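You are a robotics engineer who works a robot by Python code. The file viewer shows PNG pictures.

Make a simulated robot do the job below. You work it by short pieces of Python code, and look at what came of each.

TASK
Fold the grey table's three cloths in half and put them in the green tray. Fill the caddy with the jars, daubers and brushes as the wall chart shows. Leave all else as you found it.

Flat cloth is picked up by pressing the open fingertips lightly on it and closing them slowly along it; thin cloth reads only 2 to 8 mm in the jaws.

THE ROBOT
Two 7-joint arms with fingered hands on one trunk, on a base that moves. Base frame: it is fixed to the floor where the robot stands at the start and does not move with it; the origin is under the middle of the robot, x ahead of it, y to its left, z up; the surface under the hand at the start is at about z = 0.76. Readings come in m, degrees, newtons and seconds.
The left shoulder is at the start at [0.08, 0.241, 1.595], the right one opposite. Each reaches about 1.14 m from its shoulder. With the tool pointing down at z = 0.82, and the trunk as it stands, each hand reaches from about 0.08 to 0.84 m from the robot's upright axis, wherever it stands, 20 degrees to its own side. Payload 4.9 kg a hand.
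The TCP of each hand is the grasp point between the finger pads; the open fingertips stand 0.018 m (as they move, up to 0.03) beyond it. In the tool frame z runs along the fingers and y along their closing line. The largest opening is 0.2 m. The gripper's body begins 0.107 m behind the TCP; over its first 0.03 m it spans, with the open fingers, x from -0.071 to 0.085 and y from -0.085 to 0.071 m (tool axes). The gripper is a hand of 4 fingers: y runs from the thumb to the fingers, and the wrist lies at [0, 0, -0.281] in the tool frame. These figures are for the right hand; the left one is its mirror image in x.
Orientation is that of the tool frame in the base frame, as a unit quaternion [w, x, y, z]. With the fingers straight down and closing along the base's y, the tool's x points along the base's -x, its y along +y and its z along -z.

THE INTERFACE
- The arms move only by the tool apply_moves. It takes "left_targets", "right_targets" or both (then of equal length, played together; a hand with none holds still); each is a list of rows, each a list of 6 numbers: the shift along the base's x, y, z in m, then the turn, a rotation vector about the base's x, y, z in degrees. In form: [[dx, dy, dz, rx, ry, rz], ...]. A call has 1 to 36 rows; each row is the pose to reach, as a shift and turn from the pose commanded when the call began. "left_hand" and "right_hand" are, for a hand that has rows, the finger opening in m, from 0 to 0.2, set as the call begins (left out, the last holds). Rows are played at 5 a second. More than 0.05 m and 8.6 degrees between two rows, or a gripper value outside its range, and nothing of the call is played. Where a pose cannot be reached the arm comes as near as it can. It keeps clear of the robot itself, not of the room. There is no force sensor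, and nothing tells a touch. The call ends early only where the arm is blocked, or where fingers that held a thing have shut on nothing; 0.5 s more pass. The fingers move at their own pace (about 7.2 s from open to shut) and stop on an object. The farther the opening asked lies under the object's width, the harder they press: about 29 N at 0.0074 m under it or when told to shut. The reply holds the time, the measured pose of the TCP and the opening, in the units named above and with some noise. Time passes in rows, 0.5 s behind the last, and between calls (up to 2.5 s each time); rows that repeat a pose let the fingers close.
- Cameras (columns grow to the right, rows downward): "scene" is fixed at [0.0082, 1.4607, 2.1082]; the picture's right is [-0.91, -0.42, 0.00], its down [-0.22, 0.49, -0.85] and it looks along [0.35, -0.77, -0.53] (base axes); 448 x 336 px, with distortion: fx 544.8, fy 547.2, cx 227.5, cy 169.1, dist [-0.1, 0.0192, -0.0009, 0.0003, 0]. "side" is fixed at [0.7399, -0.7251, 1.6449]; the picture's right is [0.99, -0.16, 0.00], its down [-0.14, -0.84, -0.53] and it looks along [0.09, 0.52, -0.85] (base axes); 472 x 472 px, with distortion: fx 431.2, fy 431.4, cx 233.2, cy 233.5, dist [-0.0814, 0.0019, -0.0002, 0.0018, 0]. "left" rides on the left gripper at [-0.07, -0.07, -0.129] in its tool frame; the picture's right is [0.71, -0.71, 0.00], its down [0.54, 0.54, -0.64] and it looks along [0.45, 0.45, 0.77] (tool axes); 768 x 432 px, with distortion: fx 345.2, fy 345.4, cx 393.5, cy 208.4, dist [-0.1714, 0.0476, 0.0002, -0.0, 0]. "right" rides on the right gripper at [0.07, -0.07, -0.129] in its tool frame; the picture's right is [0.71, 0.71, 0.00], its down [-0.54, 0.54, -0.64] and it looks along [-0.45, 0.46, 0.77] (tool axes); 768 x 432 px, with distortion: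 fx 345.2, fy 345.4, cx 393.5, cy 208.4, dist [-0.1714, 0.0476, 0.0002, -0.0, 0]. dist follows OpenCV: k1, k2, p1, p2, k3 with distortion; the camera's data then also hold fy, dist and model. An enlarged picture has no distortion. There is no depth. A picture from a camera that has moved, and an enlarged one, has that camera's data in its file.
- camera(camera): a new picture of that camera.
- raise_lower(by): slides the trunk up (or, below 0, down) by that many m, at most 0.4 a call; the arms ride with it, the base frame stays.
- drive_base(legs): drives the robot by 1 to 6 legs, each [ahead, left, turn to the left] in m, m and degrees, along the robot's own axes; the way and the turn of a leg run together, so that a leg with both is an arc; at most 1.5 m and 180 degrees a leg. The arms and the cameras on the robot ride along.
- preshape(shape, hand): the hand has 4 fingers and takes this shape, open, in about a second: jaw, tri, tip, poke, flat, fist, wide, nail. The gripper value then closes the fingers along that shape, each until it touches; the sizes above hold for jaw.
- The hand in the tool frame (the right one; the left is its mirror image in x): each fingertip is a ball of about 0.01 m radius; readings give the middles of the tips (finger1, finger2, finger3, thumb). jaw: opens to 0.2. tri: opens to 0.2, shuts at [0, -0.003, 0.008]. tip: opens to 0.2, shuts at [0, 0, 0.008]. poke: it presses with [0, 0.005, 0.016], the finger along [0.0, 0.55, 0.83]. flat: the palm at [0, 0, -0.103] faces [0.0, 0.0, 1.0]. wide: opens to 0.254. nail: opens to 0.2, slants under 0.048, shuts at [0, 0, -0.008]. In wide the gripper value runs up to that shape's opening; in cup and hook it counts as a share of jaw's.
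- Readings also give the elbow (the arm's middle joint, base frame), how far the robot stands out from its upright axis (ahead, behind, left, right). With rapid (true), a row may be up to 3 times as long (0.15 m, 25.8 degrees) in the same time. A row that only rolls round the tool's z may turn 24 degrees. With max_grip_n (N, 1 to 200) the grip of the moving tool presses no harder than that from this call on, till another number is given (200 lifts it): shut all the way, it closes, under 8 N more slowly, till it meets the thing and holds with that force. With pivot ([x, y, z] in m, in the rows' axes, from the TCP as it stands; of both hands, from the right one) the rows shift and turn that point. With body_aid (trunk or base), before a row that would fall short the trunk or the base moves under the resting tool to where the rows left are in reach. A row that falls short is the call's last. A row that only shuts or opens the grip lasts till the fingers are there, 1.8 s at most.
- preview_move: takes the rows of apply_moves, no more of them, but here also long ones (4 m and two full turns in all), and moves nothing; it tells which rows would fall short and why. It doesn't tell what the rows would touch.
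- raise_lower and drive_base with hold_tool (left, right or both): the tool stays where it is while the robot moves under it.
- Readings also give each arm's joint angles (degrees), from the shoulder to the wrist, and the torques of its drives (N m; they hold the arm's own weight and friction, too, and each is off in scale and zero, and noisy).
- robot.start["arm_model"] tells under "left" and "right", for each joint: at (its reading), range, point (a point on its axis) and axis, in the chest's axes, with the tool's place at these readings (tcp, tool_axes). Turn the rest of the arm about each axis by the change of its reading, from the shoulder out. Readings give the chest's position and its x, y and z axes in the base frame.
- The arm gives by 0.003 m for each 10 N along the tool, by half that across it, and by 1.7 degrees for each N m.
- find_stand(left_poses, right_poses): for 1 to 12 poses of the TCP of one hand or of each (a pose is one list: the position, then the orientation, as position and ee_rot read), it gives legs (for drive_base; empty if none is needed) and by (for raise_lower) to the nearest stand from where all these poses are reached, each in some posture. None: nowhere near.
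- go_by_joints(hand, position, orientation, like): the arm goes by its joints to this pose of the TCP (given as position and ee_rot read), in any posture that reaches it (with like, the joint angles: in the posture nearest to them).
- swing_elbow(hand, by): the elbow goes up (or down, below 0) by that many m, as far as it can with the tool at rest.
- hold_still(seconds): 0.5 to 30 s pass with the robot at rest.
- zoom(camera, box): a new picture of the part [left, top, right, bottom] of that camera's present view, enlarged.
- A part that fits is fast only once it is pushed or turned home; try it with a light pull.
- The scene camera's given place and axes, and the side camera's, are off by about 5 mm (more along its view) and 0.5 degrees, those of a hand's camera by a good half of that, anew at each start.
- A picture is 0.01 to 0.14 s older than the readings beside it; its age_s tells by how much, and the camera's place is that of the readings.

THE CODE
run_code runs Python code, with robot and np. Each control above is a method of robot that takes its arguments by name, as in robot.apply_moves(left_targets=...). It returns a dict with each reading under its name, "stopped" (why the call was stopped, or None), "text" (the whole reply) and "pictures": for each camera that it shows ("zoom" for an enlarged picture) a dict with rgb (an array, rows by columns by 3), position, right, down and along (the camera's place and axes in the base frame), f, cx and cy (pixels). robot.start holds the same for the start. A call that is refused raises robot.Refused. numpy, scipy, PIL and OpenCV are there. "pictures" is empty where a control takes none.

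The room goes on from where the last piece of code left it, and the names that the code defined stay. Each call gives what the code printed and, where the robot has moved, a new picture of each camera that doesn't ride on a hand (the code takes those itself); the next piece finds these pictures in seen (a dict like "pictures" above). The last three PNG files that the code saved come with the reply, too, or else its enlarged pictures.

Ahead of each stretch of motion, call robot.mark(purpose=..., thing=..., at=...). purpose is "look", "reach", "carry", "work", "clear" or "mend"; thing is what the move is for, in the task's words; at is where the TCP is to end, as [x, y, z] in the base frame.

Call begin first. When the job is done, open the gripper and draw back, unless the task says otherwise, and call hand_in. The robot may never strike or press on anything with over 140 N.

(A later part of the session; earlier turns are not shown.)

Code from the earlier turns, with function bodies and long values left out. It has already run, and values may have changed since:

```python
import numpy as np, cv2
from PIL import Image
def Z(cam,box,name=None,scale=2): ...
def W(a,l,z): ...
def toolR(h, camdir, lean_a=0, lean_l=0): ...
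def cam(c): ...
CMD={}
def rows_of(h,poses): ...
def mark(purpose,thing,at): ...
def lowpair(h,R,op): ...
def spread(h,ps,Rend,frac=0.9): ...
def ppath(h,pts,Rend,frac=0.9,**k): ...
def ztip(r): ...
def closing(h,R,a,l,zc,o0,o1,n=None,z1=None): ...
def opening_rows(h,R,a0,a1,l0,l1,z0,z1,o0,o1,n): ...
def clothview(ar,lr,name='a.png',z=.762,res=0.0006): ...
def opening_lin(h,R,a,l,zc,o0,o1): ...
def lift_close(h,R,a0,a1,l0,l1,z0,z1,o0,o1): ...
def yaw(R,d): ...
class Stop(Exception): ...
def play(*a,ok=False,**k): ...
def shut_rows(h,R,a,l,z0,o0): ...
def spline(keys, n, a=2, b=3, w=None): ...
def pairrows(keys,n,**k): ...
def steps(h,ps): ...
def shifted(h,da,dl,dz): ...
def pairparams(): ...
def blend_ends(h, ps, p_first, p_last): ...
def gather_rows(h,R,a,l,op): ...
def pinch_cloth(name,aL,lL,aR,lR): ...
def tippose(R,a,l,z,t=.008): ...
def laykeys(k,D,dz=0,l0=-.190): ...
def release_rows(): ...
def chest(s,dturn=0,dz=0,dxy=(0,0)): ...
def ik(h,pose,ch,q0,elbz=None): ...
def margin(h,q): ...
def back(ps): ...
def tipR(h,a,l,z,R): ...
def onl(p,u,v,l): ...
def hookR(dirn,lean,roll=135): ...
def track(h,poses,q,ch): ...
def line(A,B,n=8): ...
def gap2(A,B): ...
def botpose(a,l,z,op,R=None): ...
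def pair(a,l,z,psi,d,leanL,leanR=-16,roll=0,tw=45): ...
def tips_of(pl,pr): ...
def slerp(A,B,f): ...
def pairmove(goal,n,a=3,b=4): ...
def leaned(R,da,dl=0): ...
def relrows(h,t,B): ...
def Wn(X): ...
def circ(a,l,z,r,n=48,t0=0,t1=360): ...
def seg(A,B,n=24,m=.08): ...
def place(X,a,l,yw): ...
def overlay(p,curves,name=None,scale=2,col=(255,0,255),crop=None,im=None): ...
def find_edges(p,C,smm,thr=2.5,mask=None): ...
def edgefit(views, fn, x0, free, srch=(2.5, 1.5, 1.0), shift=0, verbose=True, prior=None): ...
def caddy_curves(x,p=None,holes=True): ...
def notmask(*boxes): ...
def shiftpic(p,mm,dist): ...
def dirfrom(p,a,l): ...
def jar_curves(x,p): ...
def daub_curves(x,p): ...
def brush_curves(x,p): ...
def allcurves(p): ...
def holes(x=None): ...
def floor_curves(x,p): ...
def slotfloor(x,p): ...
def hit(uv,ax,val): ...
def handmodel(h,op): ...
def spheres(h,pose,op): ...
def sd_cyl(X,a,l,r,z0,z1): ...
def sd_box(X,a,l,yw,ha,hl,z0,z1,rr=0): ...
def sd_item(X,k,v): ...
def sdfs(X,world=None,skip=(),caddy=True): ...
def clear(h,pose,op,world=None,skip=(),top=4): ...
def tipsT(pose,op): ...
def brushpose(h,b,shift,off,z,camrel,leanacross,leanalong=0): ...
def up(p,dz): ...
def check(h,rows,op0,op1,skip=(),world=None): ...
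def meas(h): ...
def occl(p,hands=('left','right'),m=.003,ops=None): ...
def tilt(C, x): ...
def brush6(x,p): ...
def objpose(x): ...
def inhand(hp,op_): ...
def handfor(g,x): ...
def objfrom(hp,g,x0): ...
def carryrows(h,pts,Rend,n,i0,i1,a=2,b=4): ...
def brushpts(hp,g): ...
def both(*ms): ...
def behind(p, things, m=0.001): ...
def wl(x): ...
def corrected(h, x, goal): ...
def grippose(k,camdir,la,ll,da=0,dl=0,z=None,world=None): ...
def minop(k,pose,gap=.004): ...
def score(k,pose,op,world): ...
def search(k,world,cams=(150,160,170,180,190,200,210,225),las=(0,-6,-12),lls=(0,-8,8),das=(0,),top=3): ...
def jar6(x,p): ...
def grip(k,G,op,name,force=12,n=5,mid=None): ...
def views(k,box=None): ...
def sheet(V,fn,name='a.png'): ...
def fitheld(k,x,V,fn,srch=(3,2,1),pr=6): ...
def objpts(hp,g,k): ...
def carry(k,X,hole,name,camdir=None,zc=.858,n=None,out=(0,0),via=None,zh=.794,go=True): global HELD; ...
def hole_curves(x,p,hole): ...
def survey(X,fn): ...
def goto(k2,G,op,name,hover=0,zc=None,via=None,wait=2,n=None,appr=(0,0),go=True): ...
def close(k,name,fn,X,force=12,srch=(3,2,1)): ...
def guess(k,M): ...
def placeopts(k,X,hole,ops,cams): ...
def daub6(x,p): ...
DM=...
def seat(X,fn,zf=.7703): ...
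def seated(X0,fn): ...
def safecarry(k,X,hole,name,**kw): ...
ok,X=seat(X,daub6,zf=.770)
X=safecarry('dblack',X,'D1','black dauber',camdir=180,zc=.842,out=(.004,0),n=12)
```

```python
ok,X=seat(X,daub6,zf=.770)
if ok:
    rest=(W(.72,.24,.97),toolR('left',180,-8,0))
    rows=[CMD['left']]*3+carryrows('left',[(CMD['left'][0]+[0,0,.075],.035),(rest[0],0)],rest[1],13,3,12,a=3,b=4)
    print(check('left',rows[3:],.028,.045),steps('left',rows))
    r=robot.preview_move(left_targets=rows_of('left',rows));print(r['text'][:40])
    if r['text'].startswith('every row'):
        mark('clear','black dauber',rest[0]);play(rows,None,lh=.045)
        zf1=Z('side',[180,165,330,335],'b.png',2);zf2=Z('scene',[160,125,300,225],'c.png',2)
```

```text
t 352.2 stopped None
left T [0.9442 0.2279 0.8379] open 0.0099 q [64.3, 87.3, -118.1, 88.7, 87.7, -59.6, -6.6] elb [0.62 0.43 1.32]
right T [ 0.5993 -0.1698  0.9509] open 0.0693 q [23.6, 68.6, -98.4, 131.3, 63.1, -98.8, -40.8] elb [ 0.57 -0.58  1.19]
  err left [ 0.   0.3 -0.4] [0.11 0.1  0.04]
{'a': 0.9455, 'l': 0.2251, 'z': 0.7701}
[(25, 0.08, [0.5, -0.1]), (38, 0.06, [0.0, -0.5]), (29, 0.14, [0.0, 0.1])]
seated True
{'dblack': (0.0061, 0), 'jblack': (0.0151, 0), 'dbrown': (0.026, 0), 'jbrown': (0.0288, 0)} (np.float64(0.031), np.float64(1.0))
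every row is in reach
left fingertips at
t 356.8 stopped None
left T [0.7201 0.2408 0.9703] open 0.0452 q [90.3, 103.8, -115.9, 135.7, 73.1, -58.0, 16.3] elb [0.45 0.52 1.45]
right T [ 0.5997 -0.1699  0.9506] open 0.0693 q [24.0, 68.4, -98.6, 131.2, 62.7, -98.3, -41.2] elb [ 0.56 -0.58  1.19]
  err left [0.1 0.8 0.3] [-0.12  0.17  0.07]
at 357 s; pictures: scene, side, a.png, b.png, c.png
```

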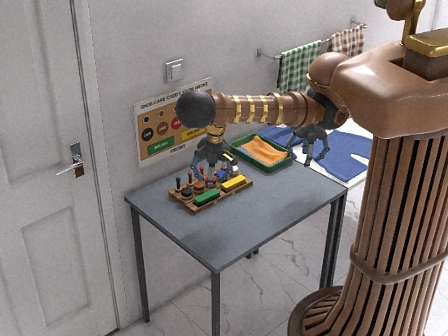

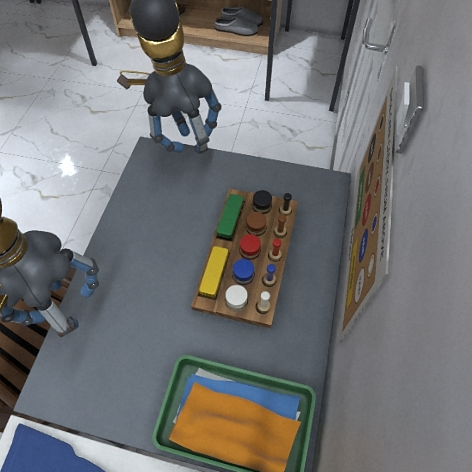

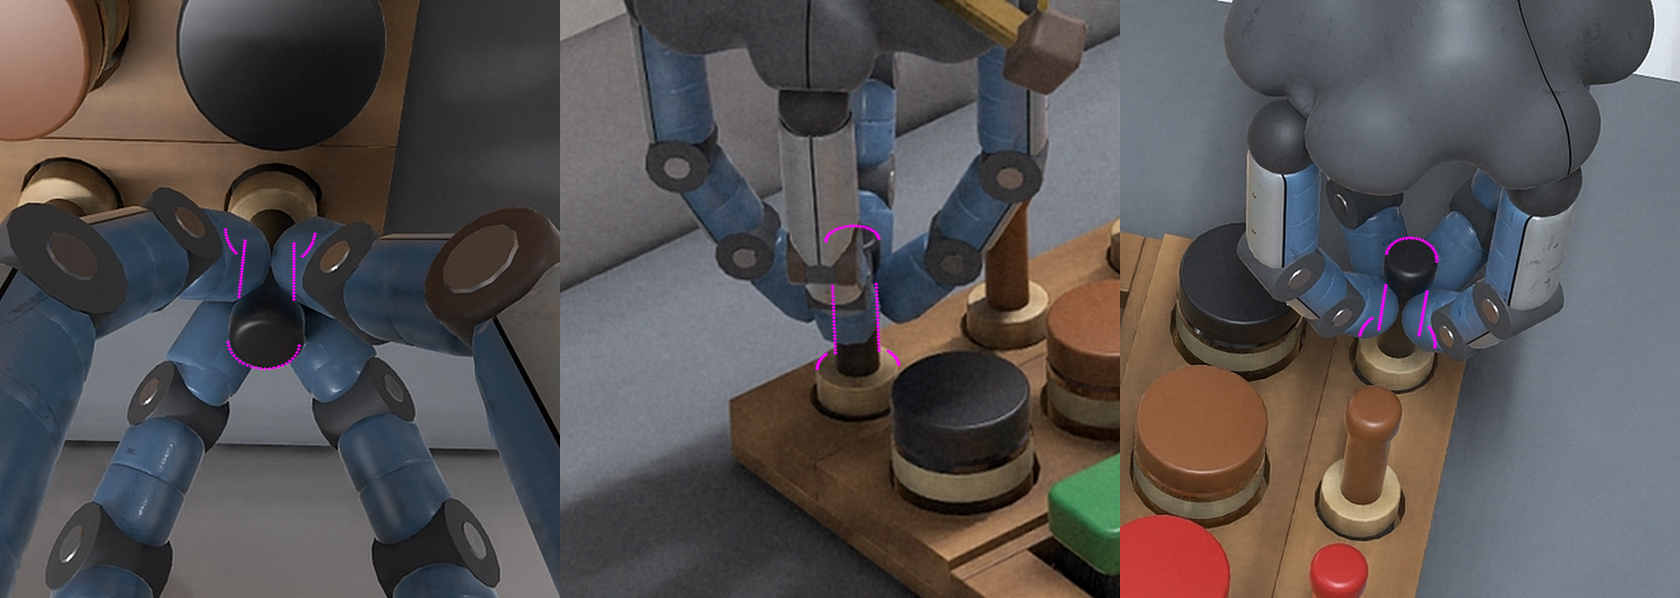

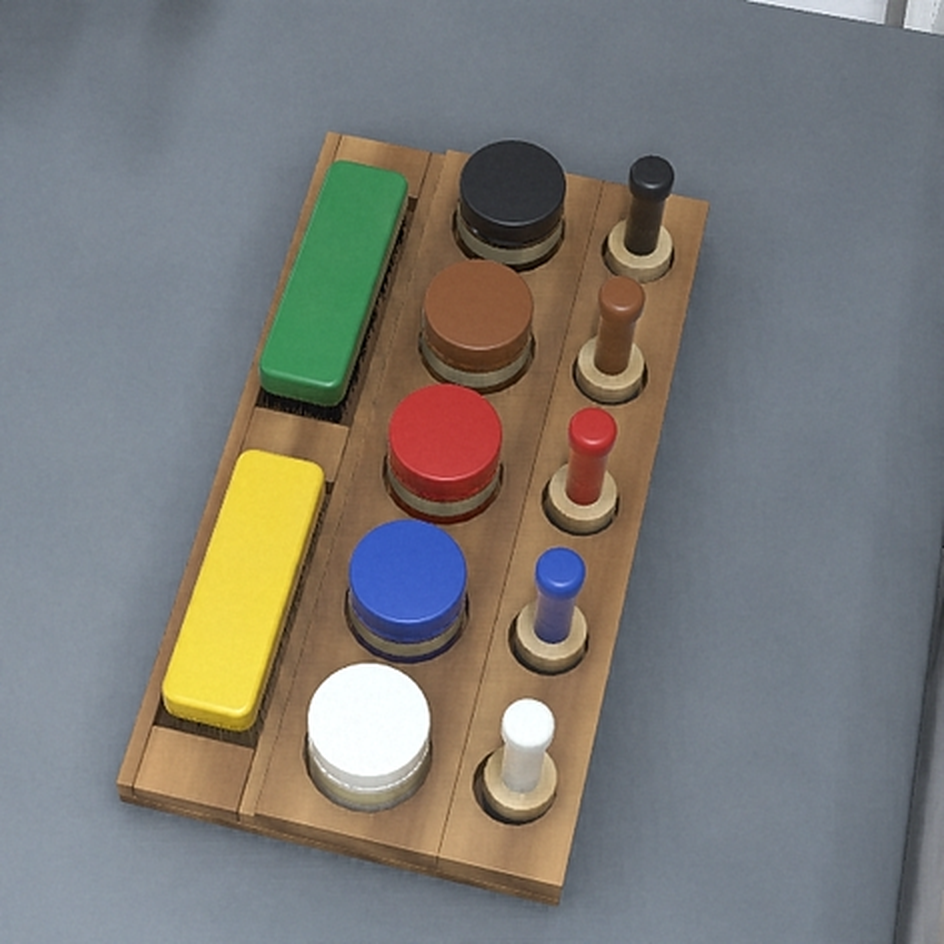

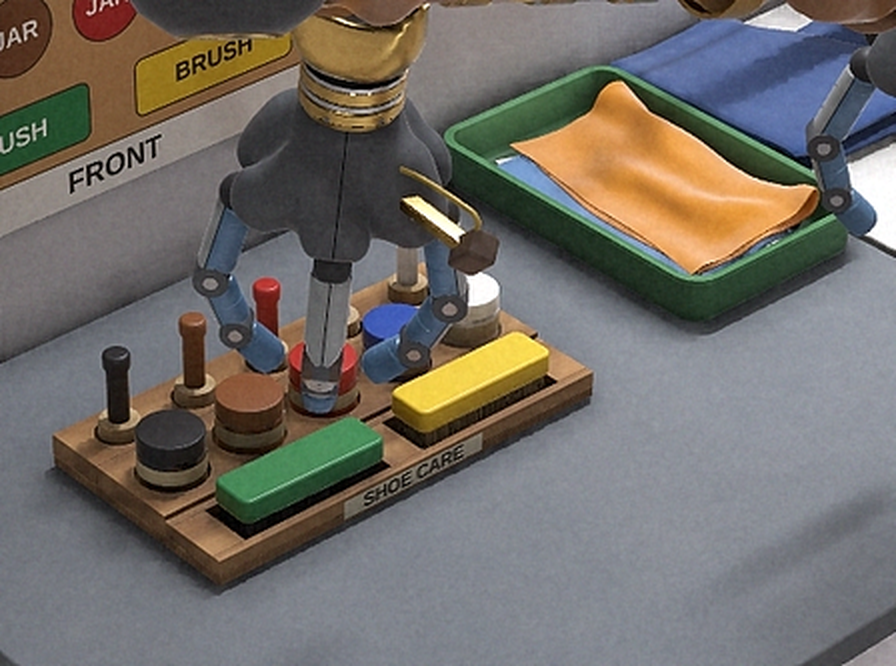

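```python
s0=robot.start['pictures'];a0=s0['scene']['rgb'];a1=cam('scene')['rgb'];b0=s0['side']['rgb'];b1=cam('side')['rgb']
Image.fromarray(np.hstack([a0,a1])).resize((1792,672),Image.LANCZOS).save('a.png')
Image.fromarray(np.hstack([b0,b1])).resize((1510,755),Image.LANCZOS).save('b.png')
zt1=Z('side',[145,345,325,471]);zt2=Z('scene',[222,125,302,180])
Image.fromarray(np.hstack([np.array(Image.fromarray(zt1['rgb']).resize((700,700),Image.LANCZOS)),np.array(Image.fromarray(zt2['rgb']).resize((942,700),Image.LANCZOS))])).save('c.png')
```

```text
at 357 s; pictures: a.png, b.png, c.png
```

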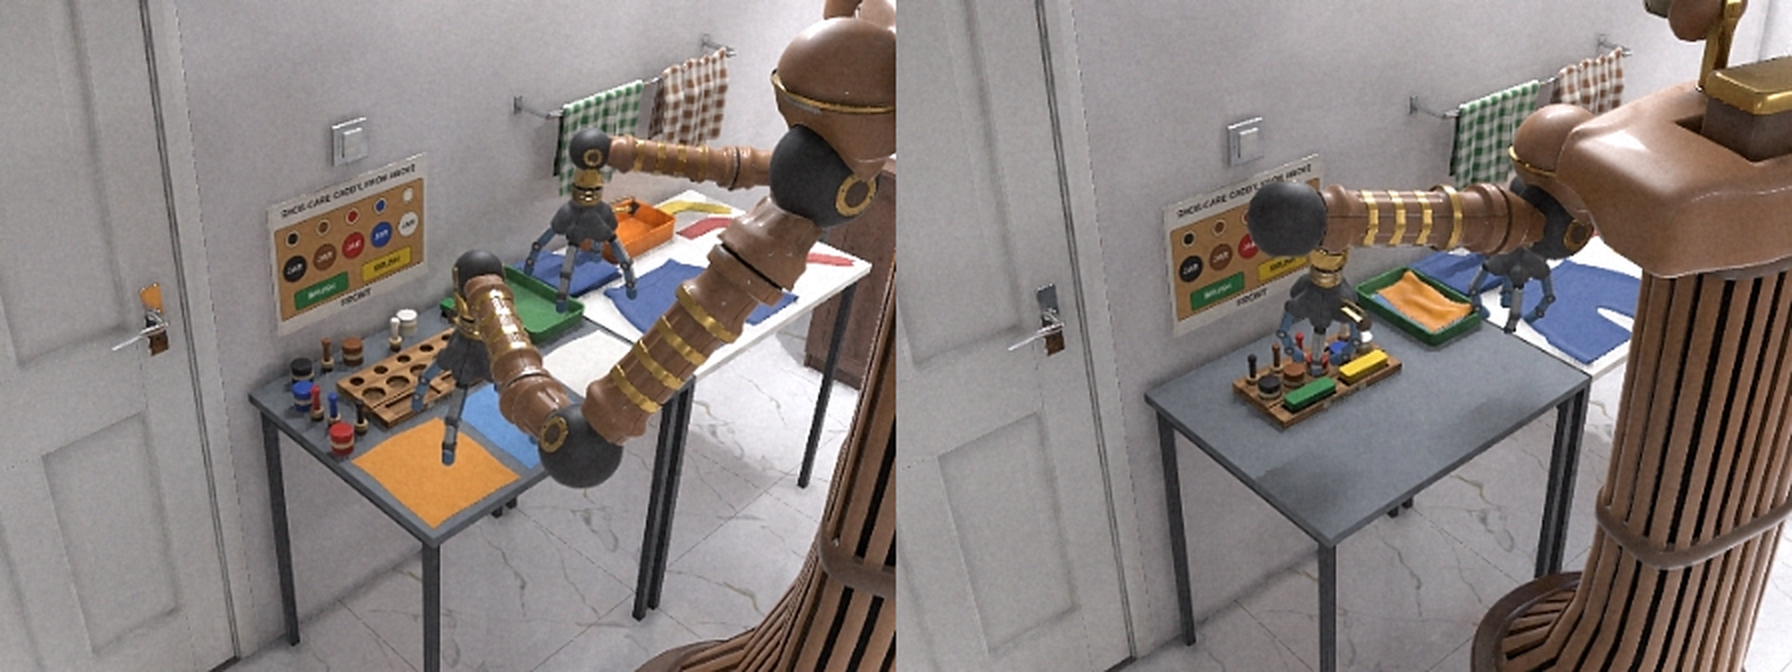

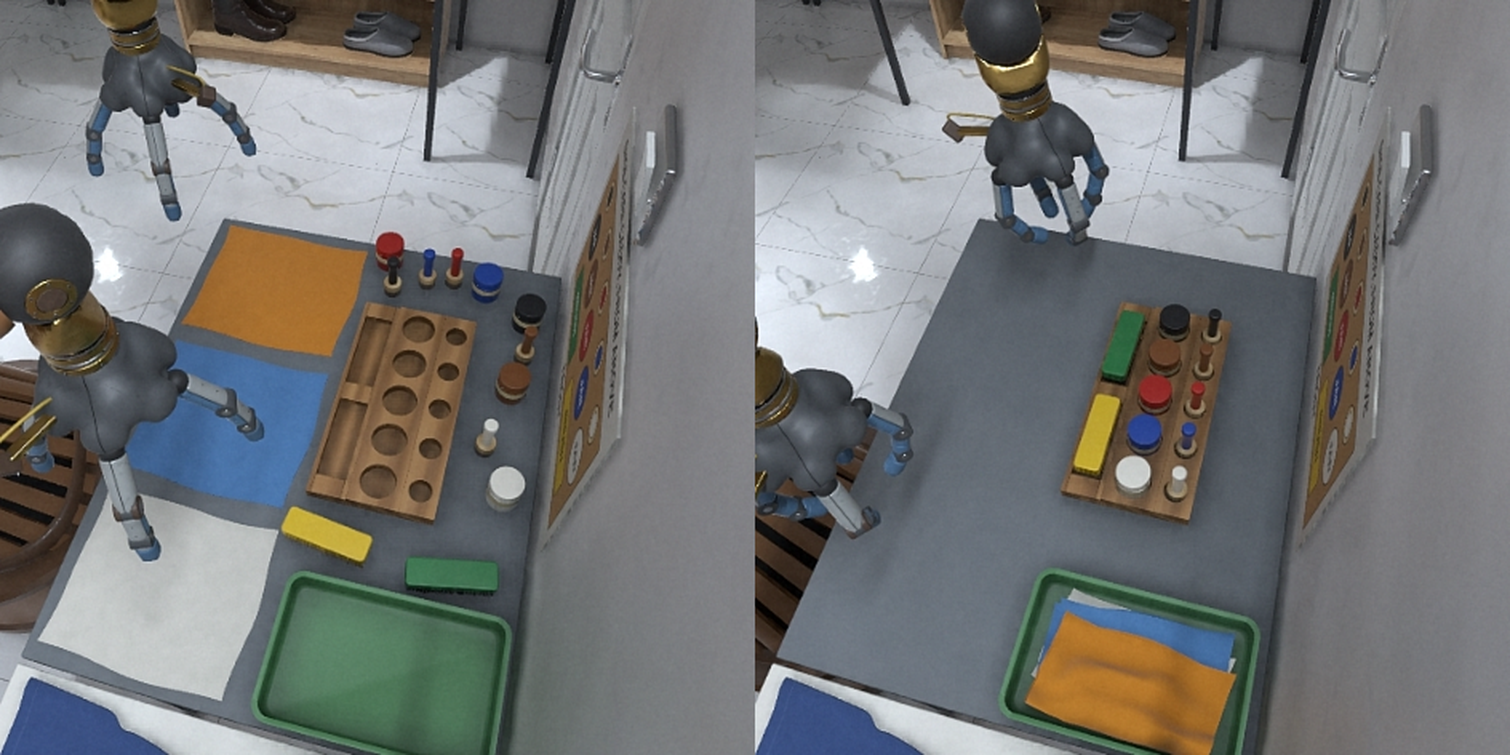

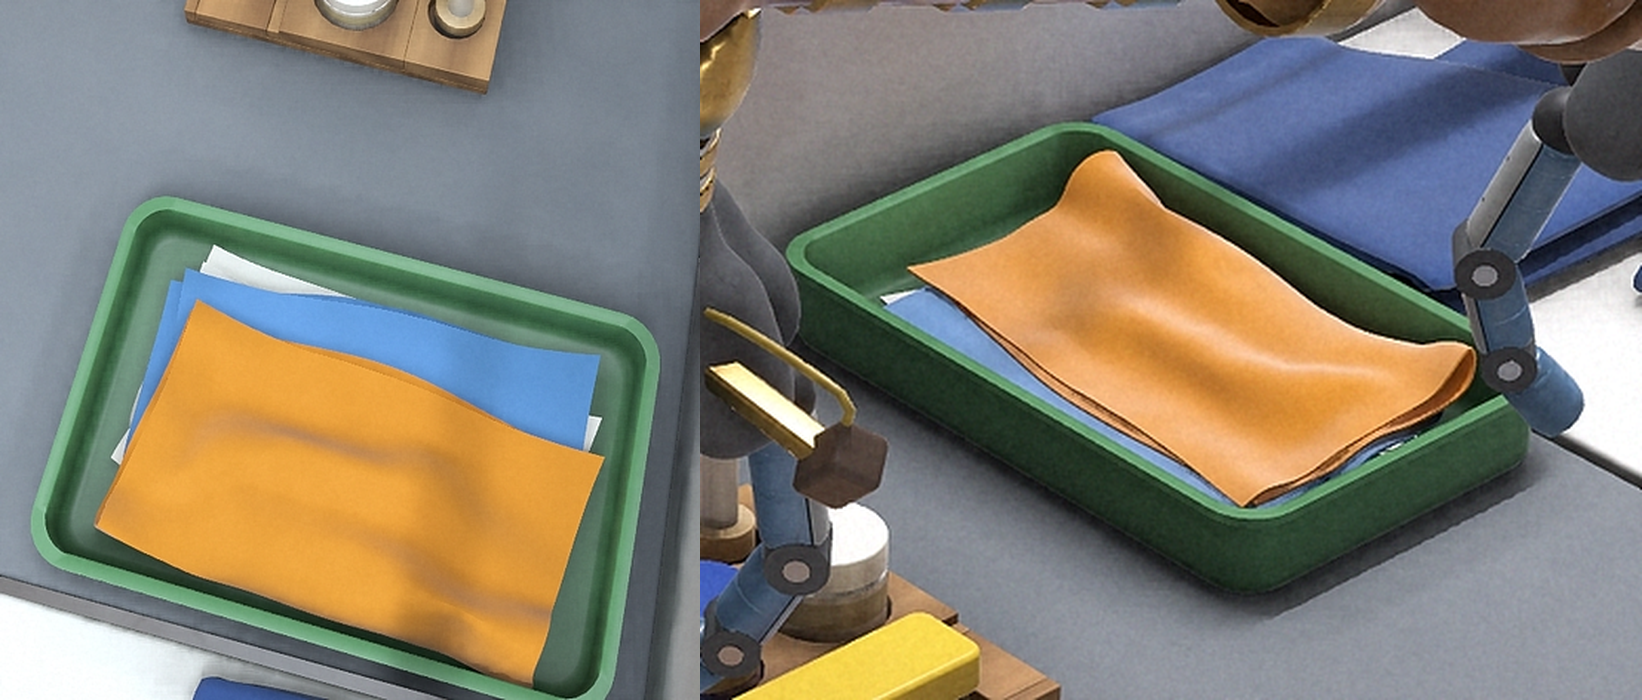

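Request:
hand_in()

```text
Handed in.
```

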